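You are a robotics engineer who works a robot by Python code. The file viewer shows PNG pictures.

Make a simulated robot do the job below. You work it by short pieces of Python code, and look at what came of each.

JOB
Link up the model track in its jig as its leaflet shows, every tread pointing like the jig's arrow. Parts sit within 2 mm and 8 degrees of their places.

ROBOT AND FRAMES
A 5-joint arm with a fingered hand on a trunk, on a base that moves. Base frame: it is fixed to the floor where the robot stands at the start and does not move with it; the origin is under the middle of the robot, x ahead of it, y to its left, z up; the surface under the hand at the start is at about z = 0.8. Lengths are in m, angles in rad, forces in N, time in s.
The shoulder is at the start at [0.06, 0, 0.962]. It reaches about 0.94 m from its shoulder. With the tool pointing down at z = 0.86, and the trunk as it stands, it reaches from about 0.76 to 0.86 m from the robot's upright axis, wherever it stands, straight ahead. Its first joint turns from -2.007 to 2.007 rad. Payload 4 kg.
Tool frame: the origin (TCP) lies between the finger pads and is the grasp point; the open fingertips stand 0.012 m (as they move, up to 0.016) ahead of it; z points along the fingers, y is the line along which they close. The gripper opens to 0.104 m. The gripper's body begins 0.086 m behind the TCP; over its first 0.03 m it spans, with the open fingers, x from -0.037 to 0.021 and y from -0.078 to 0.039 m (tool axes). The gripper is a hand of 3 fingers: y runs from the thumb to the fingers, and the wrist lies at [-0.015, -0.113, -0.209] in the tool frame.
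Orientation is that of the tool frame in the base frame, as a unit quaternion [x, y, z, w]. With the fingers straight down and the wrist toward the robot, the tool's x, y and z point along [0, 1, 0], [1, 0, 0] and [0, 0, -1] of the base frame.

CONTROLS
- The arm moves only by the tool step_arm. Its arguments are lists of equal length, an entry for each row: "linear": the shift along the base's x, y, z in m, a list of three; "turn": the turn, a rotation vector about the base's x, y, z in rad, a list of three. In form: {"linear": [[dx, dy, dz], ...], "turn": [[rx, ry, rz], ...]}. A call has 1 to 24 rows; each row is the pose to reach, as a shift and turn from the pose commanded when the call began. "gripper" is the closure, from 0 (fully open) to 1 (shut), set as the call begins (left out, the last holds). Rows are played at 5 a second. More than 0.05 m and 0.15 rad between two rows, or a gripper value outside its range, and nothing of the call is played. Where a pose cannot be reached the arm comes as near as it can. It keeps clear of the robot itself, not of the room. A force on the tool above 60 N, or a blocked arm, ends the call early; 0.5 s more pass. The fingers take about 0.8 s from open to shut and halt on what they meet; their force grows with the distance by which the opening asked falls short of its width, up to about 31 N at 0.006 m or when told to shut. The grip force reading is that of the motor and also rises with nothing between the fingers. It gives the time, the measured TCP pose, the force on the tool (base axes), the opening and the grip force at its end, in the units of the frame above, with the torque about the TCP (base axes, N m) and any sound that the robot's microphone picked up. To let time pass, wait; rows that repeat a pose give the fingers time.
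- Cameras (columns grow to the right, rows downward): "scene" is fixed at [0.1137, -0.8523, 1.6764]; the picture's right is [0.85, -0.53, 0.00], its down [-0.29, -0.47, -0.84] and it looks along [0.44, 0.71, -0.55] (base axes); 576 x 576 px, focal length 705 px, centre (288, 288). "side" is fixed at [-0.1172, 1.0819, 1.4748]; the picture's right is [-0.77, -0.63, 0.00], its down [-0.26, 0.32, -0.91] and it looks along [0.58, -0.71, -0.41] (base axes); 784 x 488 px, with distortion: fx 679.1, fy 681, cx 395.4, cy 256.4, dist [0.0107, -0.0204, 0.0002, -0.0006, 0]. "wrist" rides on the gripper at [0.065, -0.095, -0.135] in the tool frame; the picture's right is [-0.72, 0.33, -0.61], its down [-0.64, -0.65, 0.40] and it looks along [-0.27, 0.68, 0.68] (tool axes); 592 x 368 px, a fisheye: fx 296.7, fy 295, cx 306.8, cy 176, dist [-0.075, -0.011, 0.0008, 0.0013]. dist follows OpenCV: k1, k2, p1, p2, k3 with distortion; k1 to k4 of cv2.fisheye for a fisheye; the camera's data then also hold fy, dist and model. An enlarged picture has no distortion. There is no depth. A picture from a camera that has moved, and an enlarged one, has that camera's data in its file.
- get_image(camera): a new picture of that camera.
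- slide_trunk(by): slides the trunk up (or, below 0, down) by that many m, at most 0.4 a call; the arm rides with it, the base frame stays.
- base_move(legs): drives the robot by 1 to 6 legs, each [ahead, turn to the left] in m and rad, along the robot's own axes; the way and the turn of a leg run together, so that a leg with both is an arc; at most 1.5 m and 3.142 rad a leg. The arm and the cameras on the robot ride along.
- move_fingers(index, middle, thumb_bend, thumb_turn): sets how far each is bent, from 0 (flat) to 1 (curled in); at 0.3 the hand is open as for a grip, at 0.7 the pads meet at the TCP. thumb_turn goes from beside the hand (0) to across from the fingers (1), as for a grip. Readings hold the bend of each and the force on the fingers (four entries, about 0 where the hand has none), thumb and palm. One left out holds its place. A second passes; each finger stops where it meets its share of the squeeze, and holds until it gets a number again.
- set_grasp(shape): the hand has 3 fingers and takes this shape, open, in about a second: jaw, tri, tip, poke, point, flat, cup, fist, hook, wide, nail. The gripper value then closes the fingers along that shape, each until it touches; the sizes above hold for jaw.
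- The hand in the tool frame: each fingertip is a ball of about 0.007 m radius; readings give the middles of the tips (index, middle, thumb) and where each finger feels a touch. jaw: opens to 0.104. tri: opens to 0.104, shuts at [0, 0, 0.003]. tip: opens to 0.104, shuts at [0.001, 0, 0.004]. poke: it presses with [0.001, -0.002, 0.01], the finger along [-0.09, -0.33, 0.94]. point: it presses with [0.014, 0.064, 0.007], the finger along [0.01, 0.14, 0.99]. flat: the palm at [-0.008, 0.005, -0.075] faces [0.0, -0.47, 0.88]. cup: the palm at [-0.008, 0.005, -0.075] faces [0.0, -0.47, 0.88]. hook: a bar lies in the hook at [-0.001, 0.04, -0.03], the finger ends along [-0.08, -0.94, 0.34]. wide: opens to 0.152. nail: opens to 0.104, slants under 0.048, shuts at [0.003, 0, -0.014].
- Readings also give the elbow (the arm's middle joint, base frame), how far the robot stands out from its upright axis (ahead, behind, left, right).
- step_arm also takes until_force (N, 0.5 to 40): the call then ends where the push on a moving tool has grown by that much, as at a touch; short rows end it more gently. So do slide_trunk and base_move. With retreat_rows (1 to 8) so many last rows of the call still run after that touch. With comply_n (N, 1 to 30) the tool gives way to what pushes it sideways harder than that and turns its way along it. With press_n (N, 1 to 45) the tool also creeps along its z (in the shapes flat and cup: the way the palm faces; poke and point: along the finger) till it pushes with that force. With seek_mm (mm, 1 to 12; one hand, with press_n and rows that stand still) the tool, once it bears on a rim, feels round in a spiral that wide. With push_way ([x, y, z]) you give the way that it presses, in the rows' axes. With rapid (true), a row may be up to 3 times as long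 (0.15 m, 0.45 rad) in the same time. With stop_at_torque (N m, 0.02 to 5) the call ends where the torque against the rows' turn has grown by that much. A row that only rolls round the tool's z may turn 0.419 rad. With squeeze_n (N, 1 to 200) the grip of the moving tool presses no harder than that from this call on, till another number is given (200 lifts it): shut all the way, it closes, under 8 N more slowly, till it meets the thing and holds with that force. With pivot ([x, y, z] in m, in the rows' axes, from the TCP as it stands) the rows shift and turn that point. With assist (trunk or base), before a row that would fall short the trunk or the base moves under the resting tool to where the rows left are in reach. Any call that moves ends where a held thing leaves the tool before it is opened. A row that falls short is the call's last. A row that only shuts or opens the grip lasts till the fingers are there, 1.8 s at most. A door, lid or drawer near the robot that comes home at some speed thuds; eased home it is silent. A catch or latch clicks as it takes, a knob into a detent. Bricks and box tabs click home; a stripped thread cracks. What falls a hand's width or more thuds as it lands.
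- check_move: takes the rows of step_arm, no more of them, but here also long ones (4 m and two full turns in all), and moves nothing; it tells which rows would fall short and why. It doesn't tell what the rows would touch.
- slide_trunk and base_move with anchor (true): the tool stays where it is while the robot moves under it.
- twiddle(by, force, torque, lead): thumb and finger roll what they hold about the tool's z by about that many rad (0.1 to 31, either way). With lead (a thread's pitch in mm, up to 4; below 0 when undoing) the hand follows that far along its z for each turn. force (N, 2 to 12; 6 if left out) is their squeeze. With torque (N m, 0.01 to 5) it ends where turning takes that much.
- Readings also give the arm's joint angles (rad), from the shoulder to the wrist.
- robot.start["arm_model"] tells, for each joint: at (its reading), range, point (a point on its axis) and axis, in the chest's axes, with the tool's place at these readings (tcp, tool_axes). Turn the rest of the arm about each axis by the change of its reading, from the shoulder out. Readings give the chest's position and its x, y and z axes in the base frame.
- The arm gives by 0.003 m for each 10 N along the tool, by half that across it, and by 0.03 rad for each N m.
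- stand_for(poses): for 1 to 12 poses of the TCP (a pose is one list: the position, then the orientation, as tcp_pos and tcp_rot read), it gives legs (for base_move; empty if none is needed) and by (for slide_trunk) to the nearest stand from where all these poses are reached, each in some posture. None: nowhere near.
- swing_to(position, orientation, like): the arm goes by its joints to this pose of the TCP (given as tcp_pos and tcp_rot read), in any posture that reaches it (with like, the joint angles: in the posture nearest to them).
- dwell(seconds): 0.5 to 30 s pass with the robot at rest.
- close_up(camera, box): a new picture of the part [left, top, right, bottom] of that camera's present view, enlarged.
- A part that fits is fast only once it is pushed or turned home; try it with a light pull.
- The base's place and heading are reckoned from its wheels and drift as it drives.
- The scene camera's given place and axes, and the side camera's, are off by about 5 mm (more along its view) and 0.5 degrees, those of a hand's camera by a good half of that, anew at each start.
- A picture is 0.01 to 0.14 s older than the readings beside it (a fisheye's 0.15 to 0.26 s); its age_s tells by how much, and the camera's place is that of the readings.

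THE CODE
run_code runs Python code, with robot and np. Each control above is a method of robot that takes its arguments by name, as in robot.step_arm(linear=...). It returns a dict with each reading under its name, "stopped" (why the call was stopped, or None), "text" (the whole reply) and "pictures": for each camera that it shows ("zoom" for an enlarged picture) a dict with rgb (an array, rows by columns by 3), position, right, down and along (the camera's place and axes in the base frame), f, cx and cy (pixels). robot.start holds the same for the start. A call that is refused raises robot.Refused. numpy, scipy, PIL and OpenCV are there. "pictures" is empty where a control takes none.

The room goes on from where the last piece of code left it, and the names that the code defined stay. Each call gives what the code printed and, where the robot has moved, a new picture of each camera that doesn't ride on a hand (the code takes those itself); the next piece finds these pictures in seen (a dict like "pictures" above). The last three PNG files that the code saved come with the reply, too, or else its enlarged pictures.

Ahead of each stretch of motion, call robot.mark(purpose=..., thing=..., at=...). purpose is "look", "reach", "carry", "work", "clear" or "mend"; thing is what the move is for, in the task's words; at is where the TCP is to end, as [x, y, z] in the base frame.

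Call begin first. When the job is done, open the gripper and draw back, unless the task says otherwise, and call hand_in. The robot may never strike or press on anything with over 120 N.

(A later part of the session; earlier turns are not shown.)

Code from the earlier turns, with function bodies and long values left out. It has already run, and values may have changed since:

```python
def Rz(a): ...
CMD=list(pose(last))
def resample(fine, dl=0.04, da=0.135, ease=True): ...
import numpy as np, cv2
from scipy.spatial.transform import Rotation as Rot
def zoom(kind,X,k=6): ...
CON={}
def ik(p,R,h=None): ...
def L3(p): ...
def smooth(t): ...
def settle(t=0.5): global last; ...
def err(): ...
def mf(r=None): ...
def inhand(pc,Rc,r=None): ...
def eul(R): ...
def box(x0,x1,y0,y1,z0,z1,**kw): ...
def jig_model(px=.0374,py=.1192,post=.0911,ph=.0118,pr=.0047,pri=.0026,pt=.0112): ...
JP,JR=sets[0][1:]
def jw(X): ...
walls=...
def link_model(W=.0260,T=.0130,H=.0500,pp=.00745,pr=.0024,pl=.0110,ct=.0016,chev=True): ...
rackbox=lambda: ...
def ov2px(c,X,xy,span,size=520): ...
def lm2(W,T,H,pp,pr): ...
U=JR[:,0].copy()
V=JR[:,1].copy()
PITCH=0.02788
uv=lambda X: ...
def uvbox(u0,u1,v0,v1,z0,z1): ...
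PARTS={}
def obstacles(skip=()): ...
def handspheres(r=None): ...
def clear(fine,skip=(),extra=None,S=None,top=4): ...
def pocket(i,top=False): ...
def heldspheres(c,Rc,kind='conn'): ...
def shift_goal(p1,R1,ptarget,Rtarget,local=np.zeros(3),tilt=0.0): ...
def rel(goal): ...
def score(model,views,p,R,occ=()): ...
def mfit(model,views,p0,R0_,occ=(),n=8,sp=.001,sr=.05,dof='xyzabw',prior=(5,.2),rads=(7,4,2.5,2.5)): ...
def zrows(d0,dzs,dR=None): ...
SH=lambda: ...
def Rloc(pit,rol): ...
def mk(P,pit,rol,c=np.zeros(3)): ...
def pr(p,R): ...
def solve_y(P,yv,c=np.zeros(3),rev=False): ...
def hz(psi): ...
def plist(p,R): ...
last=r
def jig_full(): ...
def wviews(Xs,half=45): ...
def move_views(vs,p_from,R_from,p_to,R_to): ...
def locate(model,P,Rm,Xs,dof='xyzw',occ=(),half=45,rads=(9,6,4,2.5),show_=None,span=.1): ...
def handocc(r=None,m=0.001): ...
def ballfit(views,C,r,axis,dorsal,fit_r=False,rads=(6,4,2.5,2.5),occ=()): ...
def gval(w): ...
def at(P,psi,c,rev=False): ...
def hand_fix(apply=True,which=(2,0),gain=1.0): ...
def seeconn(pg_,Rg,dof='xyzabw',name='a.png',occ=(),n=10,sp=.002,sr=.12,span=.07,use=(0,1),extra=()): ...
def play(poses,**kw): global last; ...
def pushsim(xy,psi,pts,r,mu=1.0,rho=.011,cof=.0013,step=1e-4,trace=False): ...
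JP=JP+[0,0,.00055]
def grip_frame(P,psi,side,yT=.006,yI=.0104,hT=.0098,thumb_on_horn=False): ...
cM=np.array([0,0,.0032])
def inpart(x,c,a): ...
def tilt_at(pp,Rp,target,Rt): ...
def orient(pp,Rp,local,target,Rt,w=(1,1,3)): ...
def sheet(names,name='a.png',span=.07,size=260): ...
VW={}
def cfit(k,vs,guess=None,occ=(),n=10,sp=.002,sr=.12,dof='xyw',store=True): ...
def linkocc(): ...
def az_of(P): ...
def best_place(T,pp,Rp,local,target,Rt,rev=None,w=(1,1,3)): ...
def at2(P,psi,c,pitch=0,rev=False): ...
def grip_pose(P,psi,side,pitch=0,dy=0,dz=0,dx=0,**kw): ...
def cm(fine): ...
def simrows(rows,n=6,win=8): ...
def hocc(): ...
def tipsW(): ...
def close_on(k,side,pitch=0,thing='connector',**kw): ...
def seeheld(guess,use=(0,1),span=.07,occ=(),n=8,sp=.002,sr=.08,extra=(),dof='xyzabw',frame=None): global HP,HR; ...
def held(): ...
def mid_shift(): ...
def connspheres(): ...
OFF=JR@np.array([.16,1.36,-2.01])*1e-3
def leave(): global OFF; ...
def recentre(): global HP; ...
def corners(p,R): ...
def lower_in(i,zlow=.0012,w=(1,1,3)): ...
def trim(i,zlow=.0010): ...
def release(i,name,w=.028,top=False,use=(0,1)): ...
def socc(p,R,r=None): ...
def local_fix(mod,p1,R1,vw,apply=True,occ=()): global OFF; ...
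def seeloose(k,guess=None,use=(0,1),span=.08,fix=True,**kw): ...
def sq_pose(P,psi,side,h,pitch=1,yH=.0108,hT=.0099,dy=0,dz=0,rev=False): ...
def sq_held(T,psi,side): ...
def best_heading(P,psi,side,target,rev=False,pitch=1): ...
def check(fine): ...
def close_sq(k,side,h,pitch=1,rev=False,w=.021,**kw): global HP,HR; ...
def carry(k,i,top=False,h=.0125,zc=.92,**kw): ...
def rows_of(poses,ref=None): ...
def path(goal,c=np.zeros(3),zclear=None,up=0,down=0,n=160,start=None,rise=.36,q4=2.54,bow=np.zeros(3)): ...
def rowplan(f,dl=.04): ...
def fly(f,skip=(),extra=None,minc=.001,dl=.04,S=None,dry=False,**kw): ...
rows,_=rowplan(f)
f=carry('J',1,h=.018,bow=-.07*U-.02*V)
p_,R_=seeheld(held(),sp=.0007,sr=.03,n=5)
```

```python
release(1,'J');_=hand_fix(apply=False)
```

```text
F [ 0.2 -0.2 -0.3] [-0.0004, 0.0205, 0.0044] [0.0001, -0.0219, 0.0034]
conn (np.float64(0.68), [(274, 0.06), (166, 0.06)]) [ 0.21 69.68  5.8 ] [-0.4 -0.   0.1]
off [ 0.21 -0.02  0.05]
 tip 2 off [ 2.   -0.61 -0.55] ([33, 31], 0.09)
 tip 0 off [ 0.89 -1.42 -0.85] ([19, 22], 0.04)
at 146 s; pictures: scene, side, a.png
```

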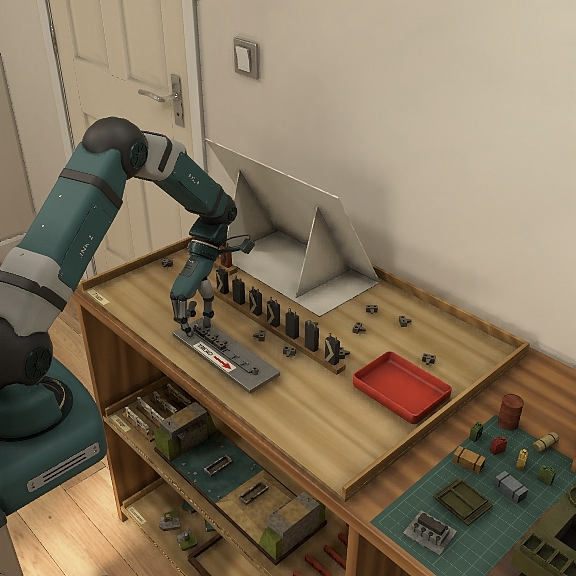

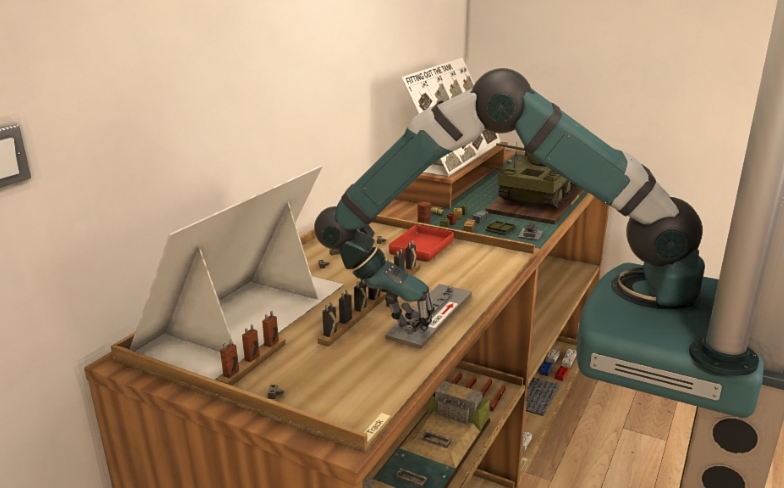

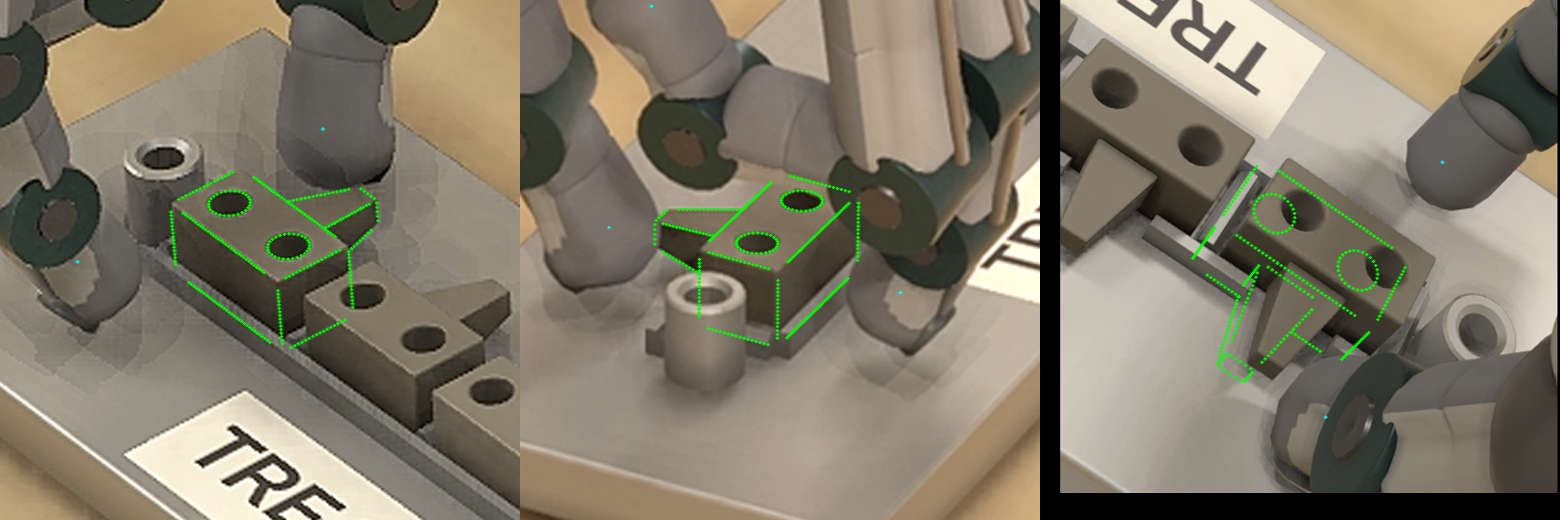

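```python
_=cfit('A',[zoom('side',CON['A'][0])],n=3,sp=.0005,sr=.03)
P,psi=CON['A']
for dl_ in (-4,-7,-10):
    h=psi+np.pi+np.radians(dl_);T=sq_pose(P,psi,-1,h);print(dl_,best_place(T,P,Rz(psi),np.zeros(3),pocket(4),JR)[1:],best_place(T,*sq_held(T,psi,-1),np.zeros(3),pocket(4),JR)[1:])
hA=psi+np.pi-np.radians(8)
T0_=sq_pose(P,psi,-1,hA,dy=.0015,dz=.006)
f=path(T0_,cM,zclear=.90,up=1,down=1,bow=-.02*U);fly(f,dry=True)
```

```text
A (np.float64(0.71), [(315, 0.08)]) u,v,z 0.7083 0.3592 0.8168 horn-U -151.2 rel 171.9 moved [-0. -0.  0.]
-4 (array([ 2. ,  0.1, -0.2]), array([ 3.82, -2.96])) (array([ 2.7, -0.5, -3.6]), array([ 3.8 , -2.97]))
-7 (array([ 1.5,  0.1, -0.2]), array([ 3.83, -2.88])) (array([ 5. , -0.9, -3.6]), array([ 3.8 , -2.97]))
-10 (array([ 1. ,  0.1, -0.1]), array([ 3.84, -2.81])) (array([ 7.3, -1.3, -3.7]), array([ 3.79, -2.97]))
reach 0.546 q4max 1.69 q2min 0.59 roll -2.78 0.32 jump 0.17
clearance mm [('Jhorn', np.float64(1.3), 0), ('plate', np.float64(4.4), 0), ('Ahorn', np.float64(5.2), 152), ('J', np.float64(6.1), 0), ('A', np.float64(7.6), 152)]
24 rows rapid every row is in reach
at 146 s; pictures: scene, side, 509_zoom.png
```

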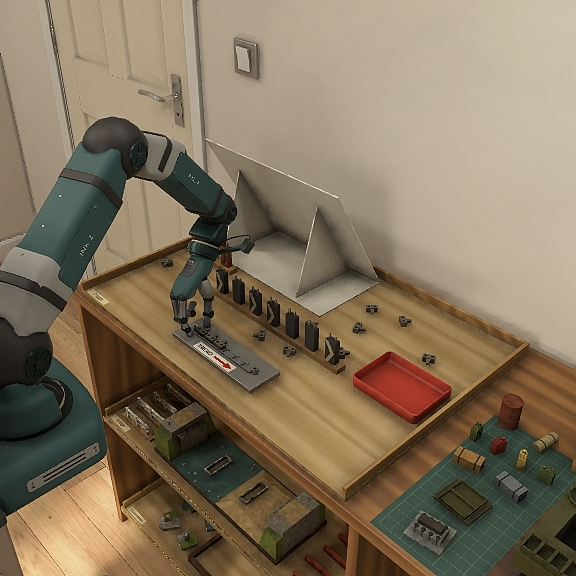

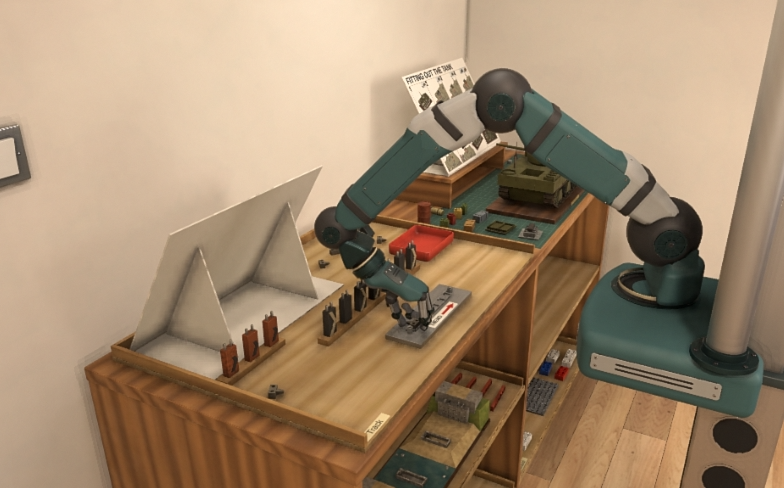

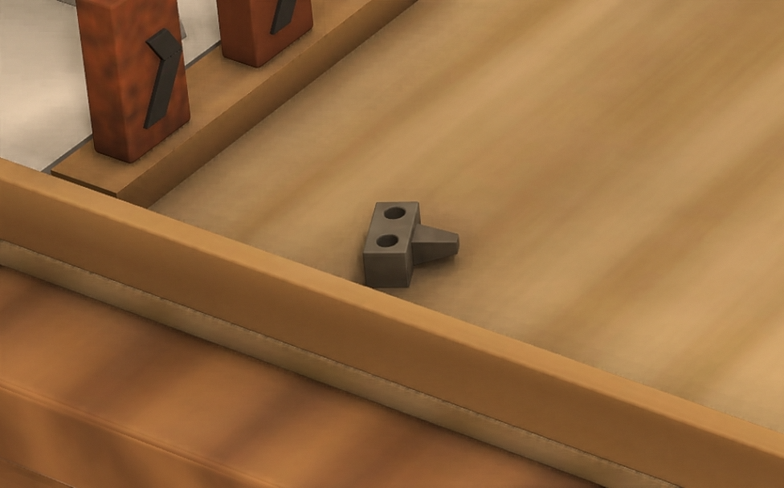

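```python
hA=psi+np.pi-np.radians(7)
T0_=sq_pose(P,psi,-1,hA,dy=.0015,dz=.006)
f=path(T0_,cM,zclear=.90,up=1,down=1,bow=-.02*U)
robot.mark(purpose='reach',thing='connector',at=L3(T0_[0]))
fly(f)
_=seeloose('A',n=4,sp=.001,sr=.05)
```

```text
reach 0.546 q4max 1.685 q2min 0.59 roll -2.78 0.3 jump 0.17
clearance mm [('Jhorn', np.float64(1.3), 0), ('plate', np.float64(4.4), 0), ('Ahorn', np.float64(5.1), 152), ('J', np.float64(6.1), 0), ('A', np.float64(7.6), 152)]
24 rows rapid every row is in reach
t 151.7 F [-0.1 -0.3 -0.2] err [ 1.9  2.8 -1.7]
A (np.float64(0.74), [(320, 0.07), (262, 0.08)]) u,v,z 0.7084 0.3592 0.8168 horn-U -151.1 rel 171.9 moved [0. 0. 0.]
 wrist (np.float64(0.86), [(85, 0.05)]) lateral [0.26 0.89 0.14] depth -2.13
 tip 2 off [-1.51  0.51 -0.03] ([17, 22], 0.09)
 tip 0 off [-0.71  1.57 -0.16] ([40, 28], 0.12)
 hand off [-0.41  0.94  0.5 ]
 index [-20.1  -9.    9.8] thumb [ 22.  -14.5  10.1]
at 152 s; pictures: scene, side, a.png
```

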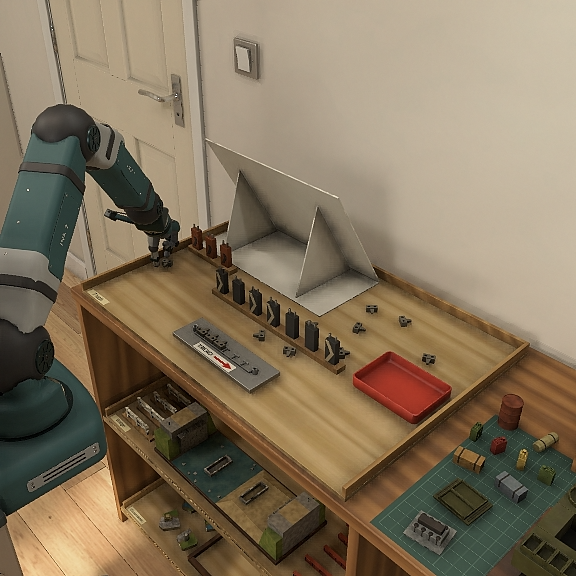

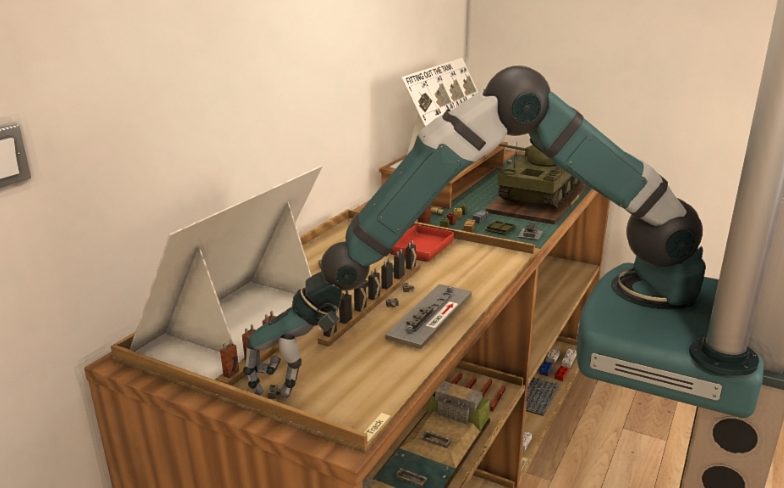

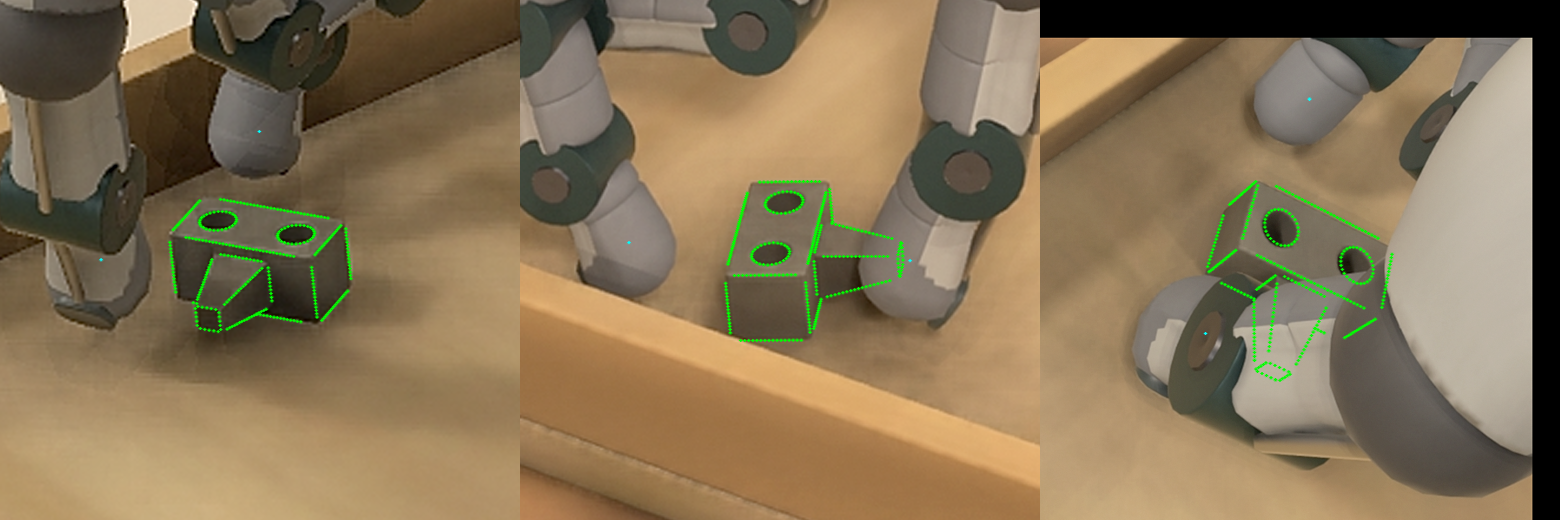

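```python
g=close_sq('A',-1,hA,hT=.0095,yH=.0107);_=seeheld(g)
```

```text
F [-0.1  0.2 -0.4]
F [0.  0.2 0.3] grip 8.1 0.0132 [0.0008, 0.0102, 0.0035] [-0.0004, -0.0128, 0.0026] [[0.0006, 0.0065, 0.0031], None, [-0.0002, -0.0068, 0.0019]]
held (np.float64(0.73), [(253, 0.06), (124, 0.05)]) jig [114.49 354.83  -6.09] ypr [-151.1    0.2    0.1] 
 index [-11.5  -8.7   3.8] thumb [ 11.5 -10.2   4.1]
at 153 s; pictures: scene, side, a.png
```

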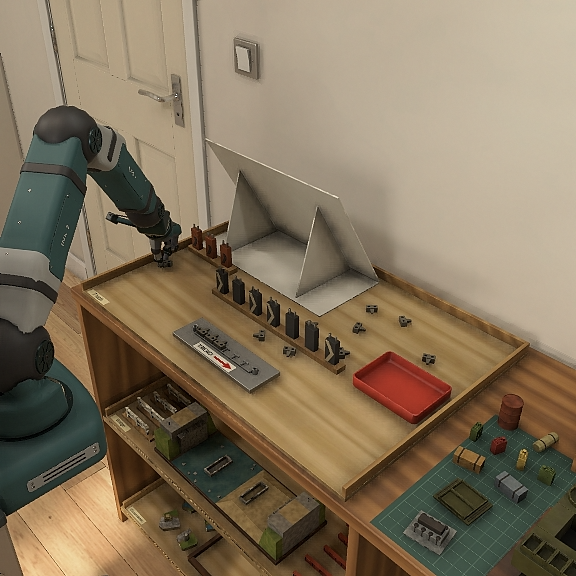

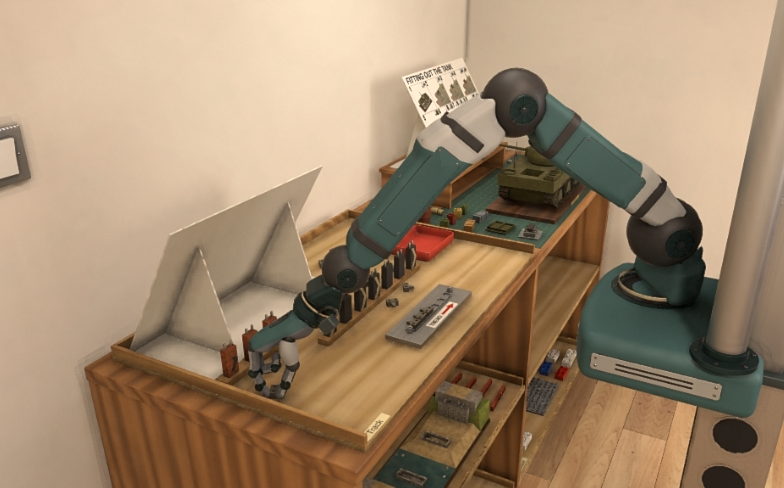

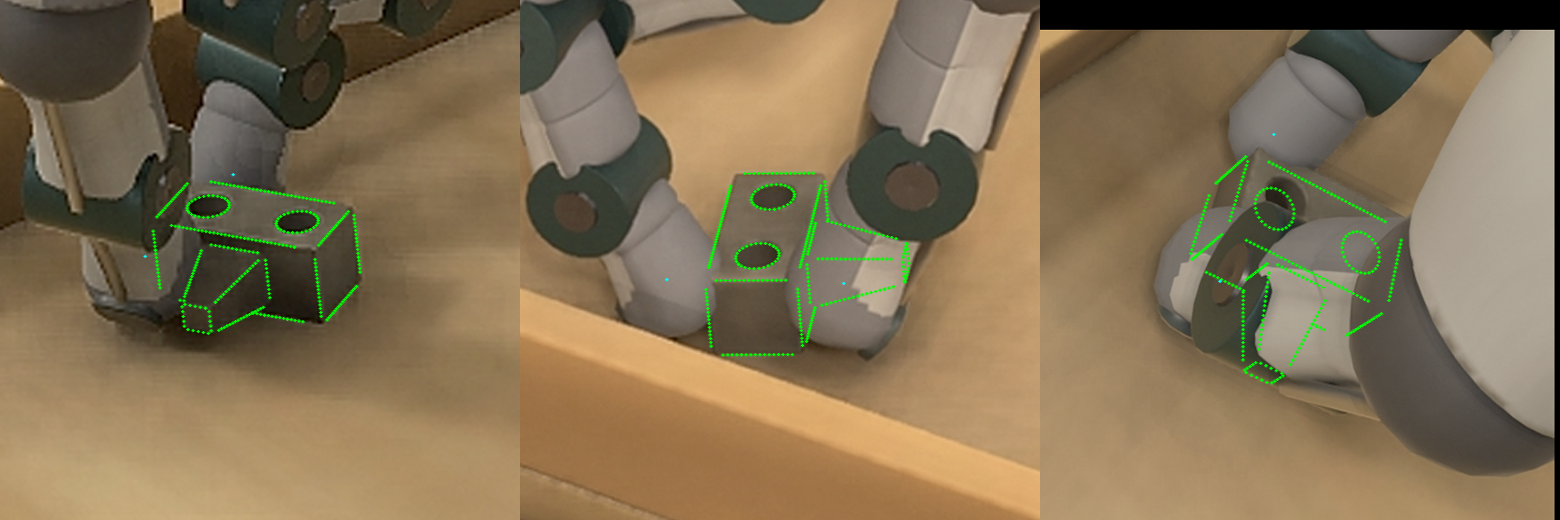

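```python
REVOFF=JR@np.array([1.3,-1.0,-.7])*1e-3
def expect(o):
    global OFF
    leave();CMD[0]=CMD[0]+o;OFF=np.array(o)
def carry(k,i,top=False,h=.0125,zc=.92,**kw):
    recentre();leave();PARTS.pop(k,None);CON.pop(k,None)
    G,e,x=best_place(CMD,*held(),np.zeros(3),pocket(i,top)+[0,0,h],JR);print('rest error',e,x)
    if abs(x[1])>1.5: expect(REVOFF)
    f=path(G,HP,zclear=zc,up=1,down=1,**kw)
    robot.mark(purpose='carry',thing='connector',at=L3(G[0]))
    return f
f=carry('A',4,h=.013,zc=.895,bow=-.02*U);fly(f,extra=connspheres())
print(last['grasp_force'],last['fingertips'],last['joint angles'])
_=seeheld(held(),extra=[(walls,JP,JR)],n=12)
```

```text
rest error [ 1.6  0.1 -0.2] [ 3.82 -2.88]
reach 0.522 q4max 1.779 q2min 0.51 roll -2.88 0.3 jump 0.18
clearance mm [('D', np.float64(4.2), 146), ('Dhorn', np.float64(12.9), 146), ('plate', np.float64(13.0), 146), ('rimL', np.float64(14.1), 0), ('redrack', np.float64(26.0), 0)]
23 rows rapid every row is in reach
t 158.9 F [-0.1  0.4 -0.2] err [ 3.2  1.4 -2.7]
8.4 [[0.0008, 0.0102, 0.0035], [-0.009, -0.0018, -0.0575], [-0.0002, -0.0122, 0.0026]] [-0.079, 0.737, 0.0, 1.658, 0.0, 1.431, -2.875]
held (np.float64(0.68), [(75, 0.08), (272, 0.08)]) jig [  0.19 -13.54  17.85] ypr [-2.7  0.4  0.9] 
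 index [-11.5  -9.6   4.5] thumb [ 10.9 -10.3   5. ]
at 159 s; pictures: scene, side, a.png
```

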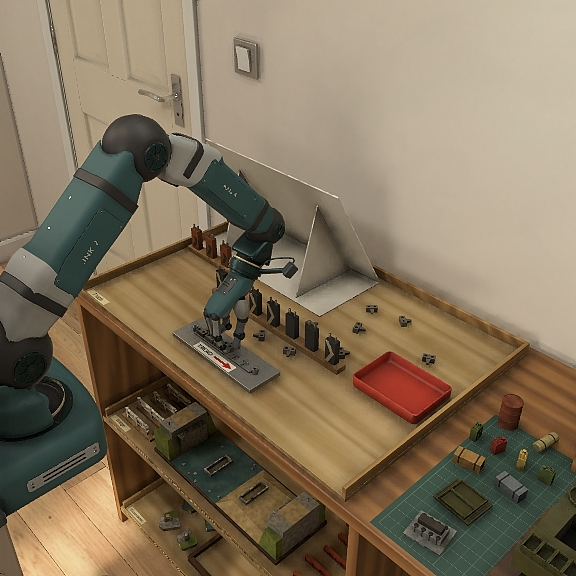

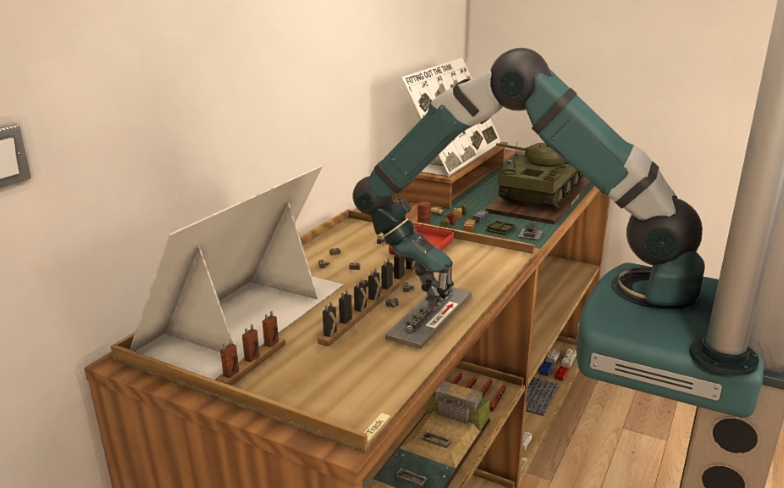

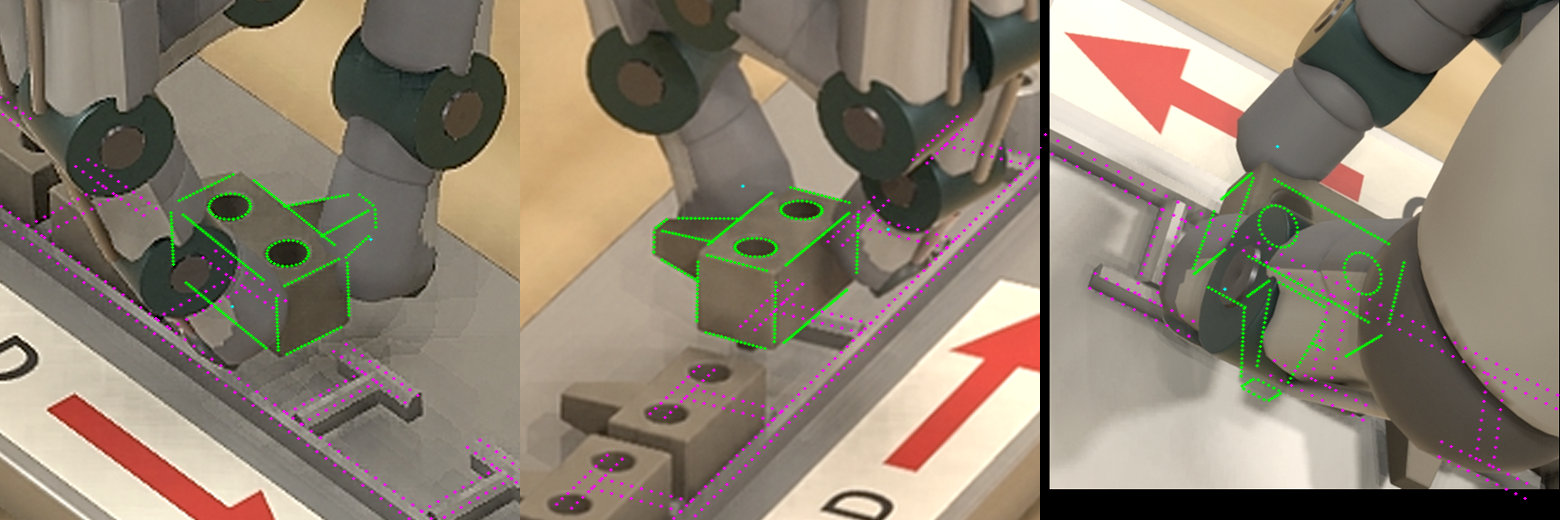

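```python
lower_in(4,zlow=.0012)
p_,R_=seeheld(held(),sp=.0005,sr=.02,n=4);print(corners(p_,R_),'pocket Y',round(-.5*PITCH*1000-11.75,2),round(-.5*PITCH*1000+11.75,2))
```

```text
rest error [ 3.1  0.2 -0.3] [ 3.82 -2.94] [-0.07  0.74  0.    1.68  0.    1.4  -2.94]
F [ 0.2 -0.2 -0.2] 8.5 [0.0008, 0.0102, 0.0035] [-0.0002, -0.0122, 0.0026]
held (np.float64(0.61), [(74, 0.12), (258, 0.12)]) jig [  0.1  -14.46   8.54] ypr [-0.6  0.2  2.7] 
 index [-11.5  -9.5   3.5] thumb [ 11.  -10.1   3.9]
[[-5.95, -25.87, 2.27], [-5.69, -2.39, 3.37], [5.85, -26.0, 2.23], [6.11, -2.52, 3.33]] pocket Y -25.69 -2.19
at 160 s; pictures: scene, side, a.png
```

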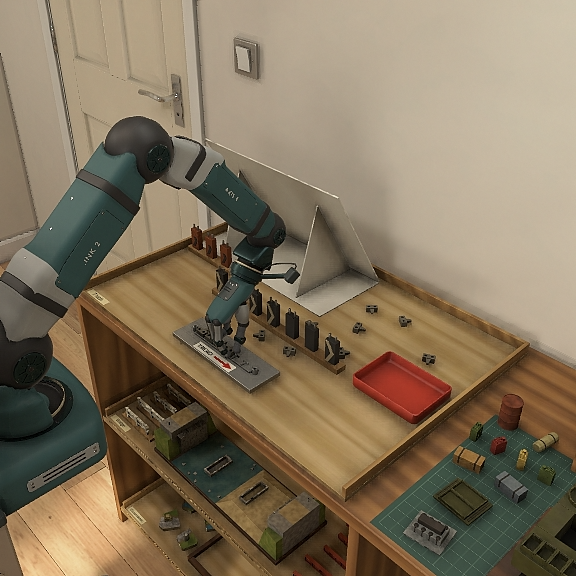

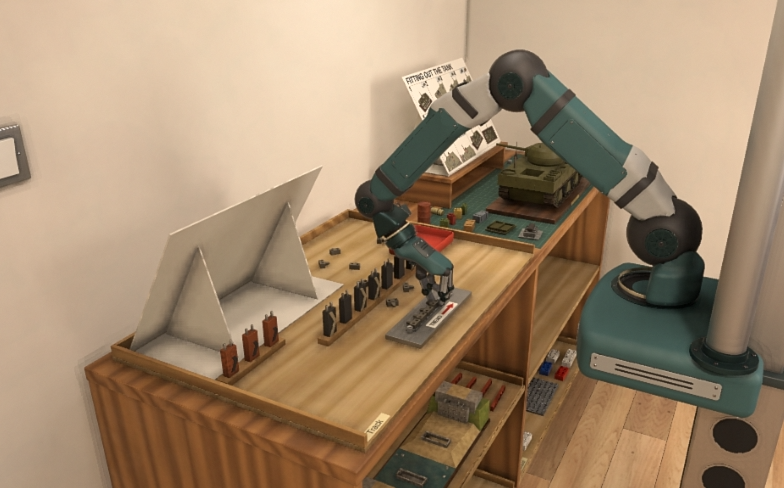

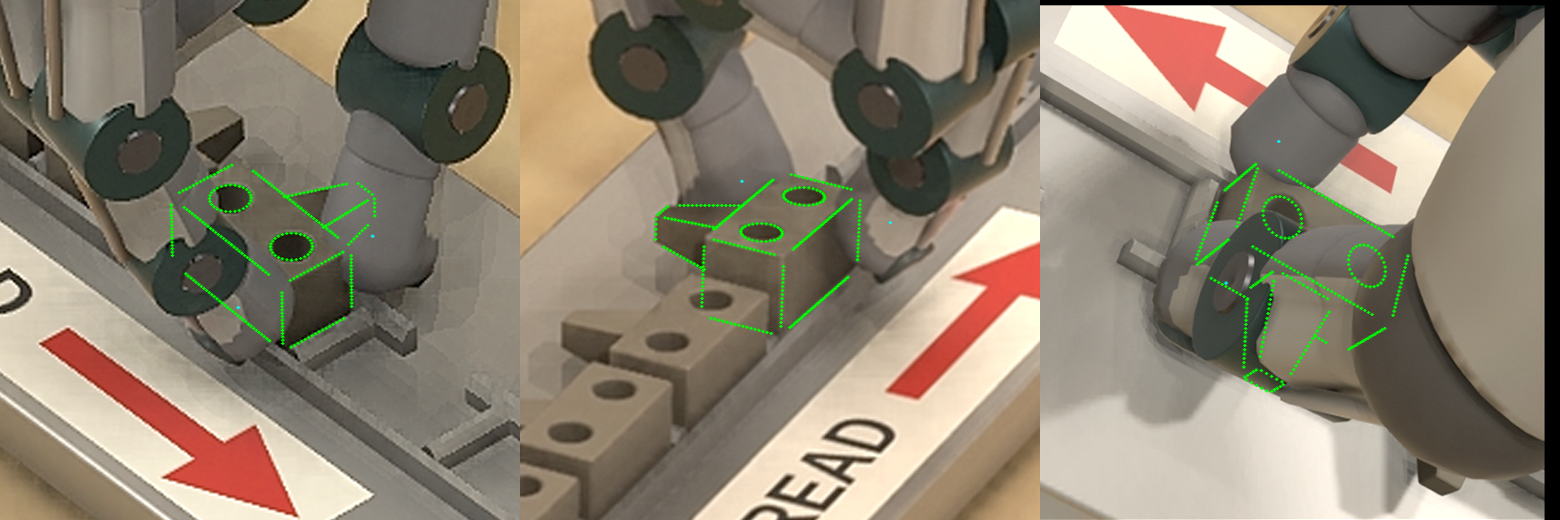

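```python
release(4,'A');_=hand_fix(apply=False)
for k in 'IG': VW[k]=[zoom('scene',CON[k][0]),zoom('side',CON[k][0])];_=cfit(k,VW[k],n=3,sp=.0005,sr=.03)
P,psi=CON['I']
for i in (5,6):
    best_heading(P,psi,1,pocket(i))
    for turn in (12,16,20):
        h=psi+np.radians(turn);T=sq_pose(P,psi,1,h);p,R=sq_held(T,psi,1)
        print(i,turn,'square',best_place(T,p,R,np.zeros(3),pocket(i),JR)[1:],'6 short',best_place(T,p,Rz(-.105)@R,np.zeros(3),pocket(i),JR)[1:])
```

```text
F [-0.1 -0.2  0.1] [0.0004, 0.0218, 0.0034] [0.0, -0.0221, 0.0032]
conn (np.float64(0.71), [(216, 0.07), (277, 0.07)]) [  0.3  -13.88   5.8 ] [ 0.1 -0.1  0.2]
off [0.3  0.06 0.05]
 tip 2 off [ 0.98 -0.05  0.37] ([27, 33], 0.09)
 tip 0 off [ 2.1   0.8  -0.09] ([18, 23], 0.04)
I (np.float64(0.78), [(308, 0.05), (268, 0.12)]) u,v,z 0.929 -0.1659 0.8168 horn-U -36.0 rel -25.4 moved [-0.  0.  0.]
G (np.float64(0.81), [(320, 0.08), (267, 0.1)]) u,v,z 0.8433 -0.1167 0.8168 horn-U -69.3 rel -61.5 moved [-0. -0.  0.]
heading rel 1 turn needed 26.4 rest [-0.1  0.  -0. ] [ 2.48 -0.04]
5 12 square (array([-10.4,   0.9,  -0.8]), array([ 2.49, -0.03])) 6 short (array([-14.2,   1.3,  -1. ]), array([ 2.52, -0.14]))
5 16 square (array([-7.5,  0.5, -0.6]), array([ 2.49, -0.03])) 6 short (array([-11.3,   0.9,  -0.8]), array([ 2.51, -0.14]))
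5 20 square (array([-4.6,  0.3, -0.4]), array([ 2.48, -0.04])) 6 short (array([-8.5,  0.6, -0.6]), array([ 2.5 , -0.15]))
heading rel 5 turn needed 30.4 rest [ 0.1 -0.   0. ] [ 2.47 -0.12]
6 12 square (array([-12.8,   2.1,  -0.9]), array([ 2.51, -0.1 ])) 6 short (array([-16.5,   2.7,  -1.1]), array([ 2.54, -0.21]))
6 16 square (array([-10. ,   1.5,  -0.7]), array([ 2.5, -0.1])) 6 short (array([-13.7,   2.1,  -1. ]), array([ 2.53, -0.21]))
6 20 square (array([-7.2,  1. , -0.5]), array([ 2.49, -0.11])) 6 short (array([-11. ,   1.5,  -0.8]), array([ 2.51, -0.22]))
at 162 s; pictures: scene, side, a.png
```

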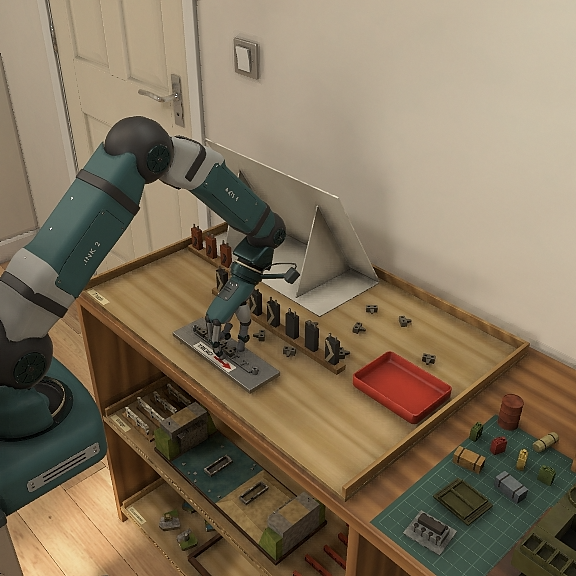

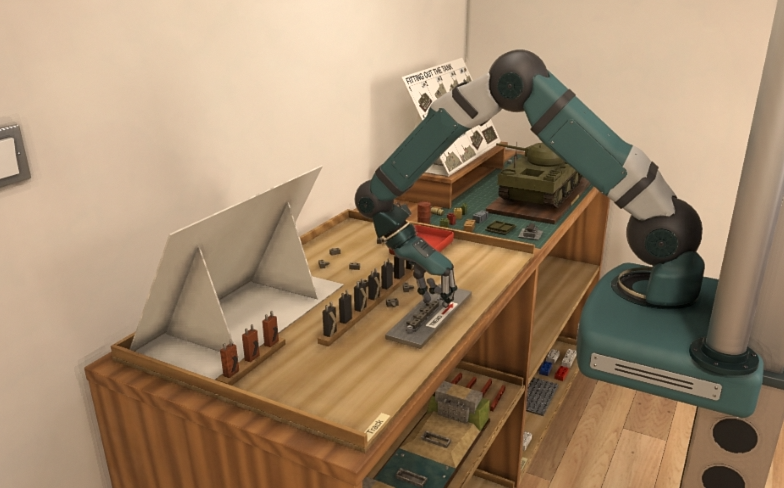

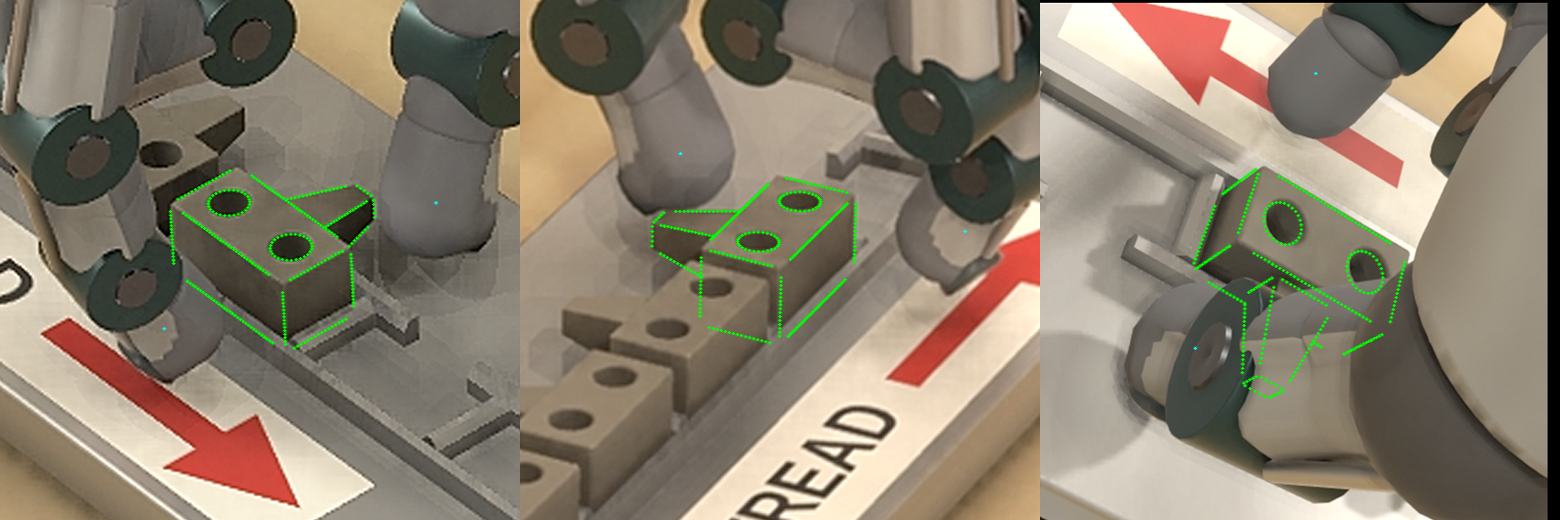

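```python
def offprior(P,rev=False): return JR@np.array([-.5,3.4,0])*1e-3*np.clip((P@U-.593)/.36,0,1.1)+(REVOFF if rev else 0)
P,psi=CON['I'];hI=psi+np.radians(22)
T0_=sq_pose(P,psi,1,hI,dy=.001,dz=.004,yH=.0105)
expect(offprior(P))
f=path(T0_,cM,zclear=.915,up=1,down=1,bow=-.06*U-.03*V)
robot.mark(purpose='reach',thing='connector',at=L3(T0_[0]))
fly(f,dry=True);print(clear(simrows(rowplan(f)[0]),skip=list(PARTS)+['plate'],top=3))
```

```text
reach 0.633 q4max 1.708 q2min 0.53 roll -2.94 0.05 jump 0.17
clearance mm [('Ahorn', np.float64(-2.1), 0), ('plate', np.float64(4.9), 0), ('A', np.float64(5.2), 0), ('Ihorn', np.float64(5.7), 152), ('I', np.float64(7.5), 152)]
24 rows rapid every row is in reach
clearance mm [('board', np.float64(31.3), 134), ('postR', np.float64(58.4), 0), ('rimB', np.float64(66.5), 152)]
0.031255762645645904
at 162 s; pictures: scene, side
```

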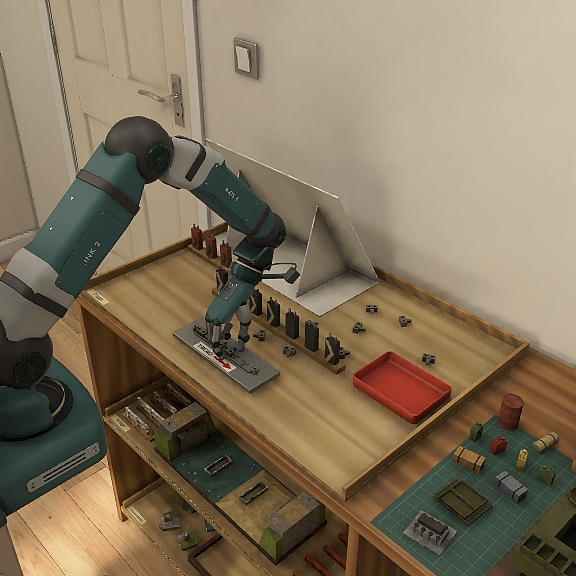

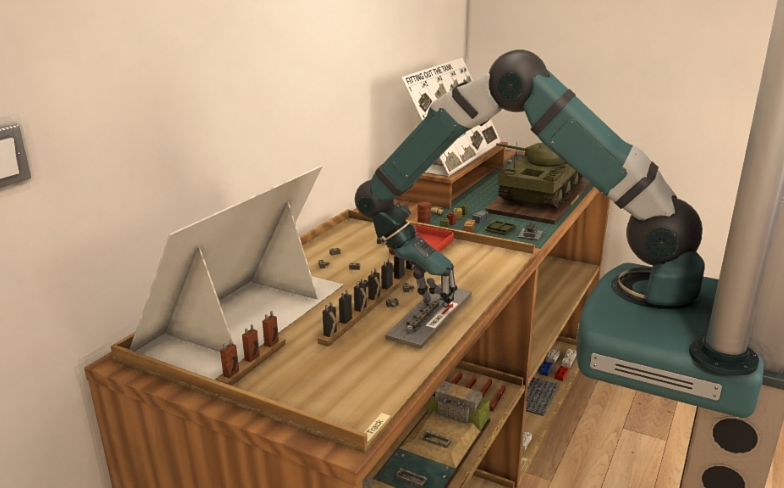

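```python
fly(f,skip=['A'])
_=seeloose('I',n=4,sp=.001,sr=.05)
```

```text
reach 0.633 q4max 1.708 q2min 0.53 roll -2.94 0.05 jump 0.17
clearance mm [('plate', np.float64(4.9), 0), ('Ihorn', np.float64(5.7), 152), ('I', np.float64(7.5), 152), ('link6pins', np.float64(9.8), 80), ('D', np.float64(19.3), 0)]
24 rows rapid every row is in reach
t 168.2 F [-0.4  0.   0.1] err [ 4.8 -2.5 -4.1]
I (np.float64(0.73), [(302, 0.08), (159, 0.07)]) u,v,z 0.9289 -0.166 0.8168 horn-U -36.1 rel -25.5 moved [-0. -0.  0.]
 wrist (np.float64(0.72), [(159, 0.07)]) lateral [0.11 0.02 0.04] depth 1.03
 tip 2 off [ 1.56 -1.48 -0.22] ([19, 25], 0.22)
 tip 0 off [ 0.47 -1.67 -2.34] ([36, 36], 0.07)
 hand off [ 0.94 -1.13 -1.83]
 index [21.1 14.4  6.5] thumb [-19.4  -2.5   5.9]
at 168 s; pictures: scene, side, a.png
```

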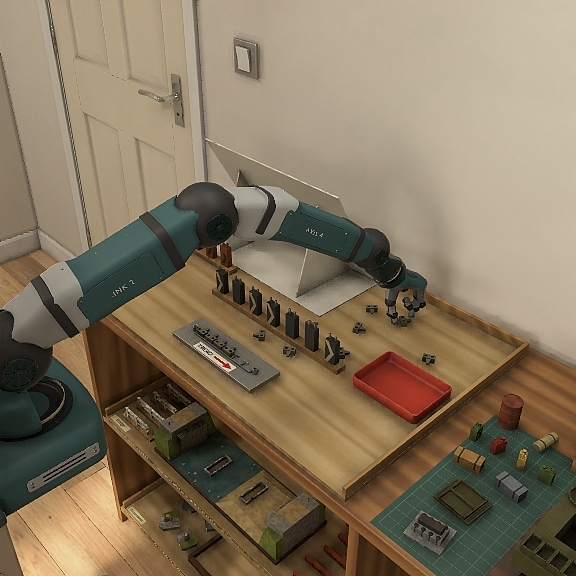

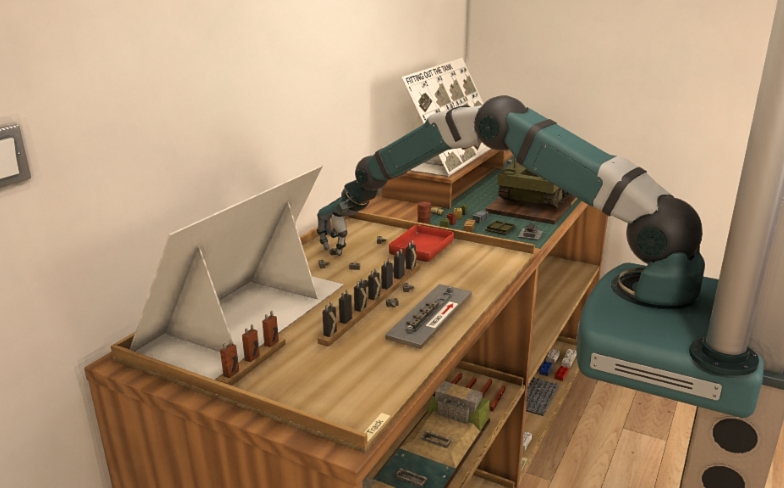

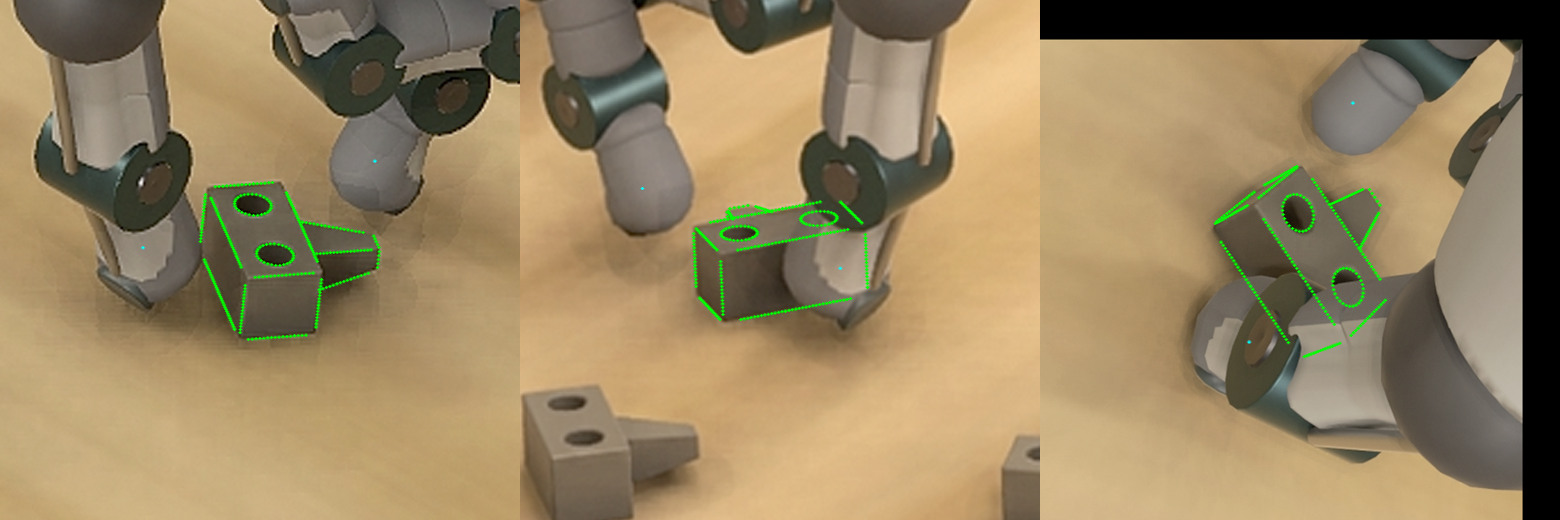

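```python
def close_sq(k,side,h,pitch=1,rev=False,w=.021,sq=8,**kw):
    P,psi=CON[k];T=sq_pose(P,psi,side,h,pitch,rev=rev,**kw)
    robot.mark(purpose='reach',thing='connector',at=L3(T[0]))
    r=play([T],gripper=gval(w));print('F',mf().round(1))
    r=play([T],gripper=1.0,squeeze_n=sq);settle();print('t',last['clock'],'F',mf().round(1),'grip',last['grasp_force'],last['grip_width'],last['fingertips'][0],last['fingertips'][2],last['touch'])
    p,R=sq_held(T,psi,side);return p+mid_shift(),R
g=close_sq('I',1,hI,hT=.0094,yH=.0108,w=.022,sq=7.5);_=seeheld((g[0],Rz(-.08)@g[1]),n=14,sr=.1)
print(best_place(CMD,*held(),np.zeros(3),pocket(5),JR)[1:])
```

```text
F [-0.1 -0.4  0.1]
t 170.9 F [ 0.4 -0.   0.2] grip 7.3 0.0106 [0.0011, 0.0127, 0.0042] [0.0003, -0.011, 0.0032] [[-0.0006, 0.0066, 0.004], None, [-0.0009, -0.0068, 0.0033]]
held (np.float64(0.65), [(230, 0.09), (87, 0.11)]) jig [ 336.95 -171.08   -5.42] ypr [-24.4   0.5   0.5] 
 index [11.9 10.   2.2] thumb [-11.3   5.    2.6]
(array([-9.8,  0.7, -0.7]), array([ 2.5 , -0.24]))
at 171 s; pictures: scene, side, a.png
```

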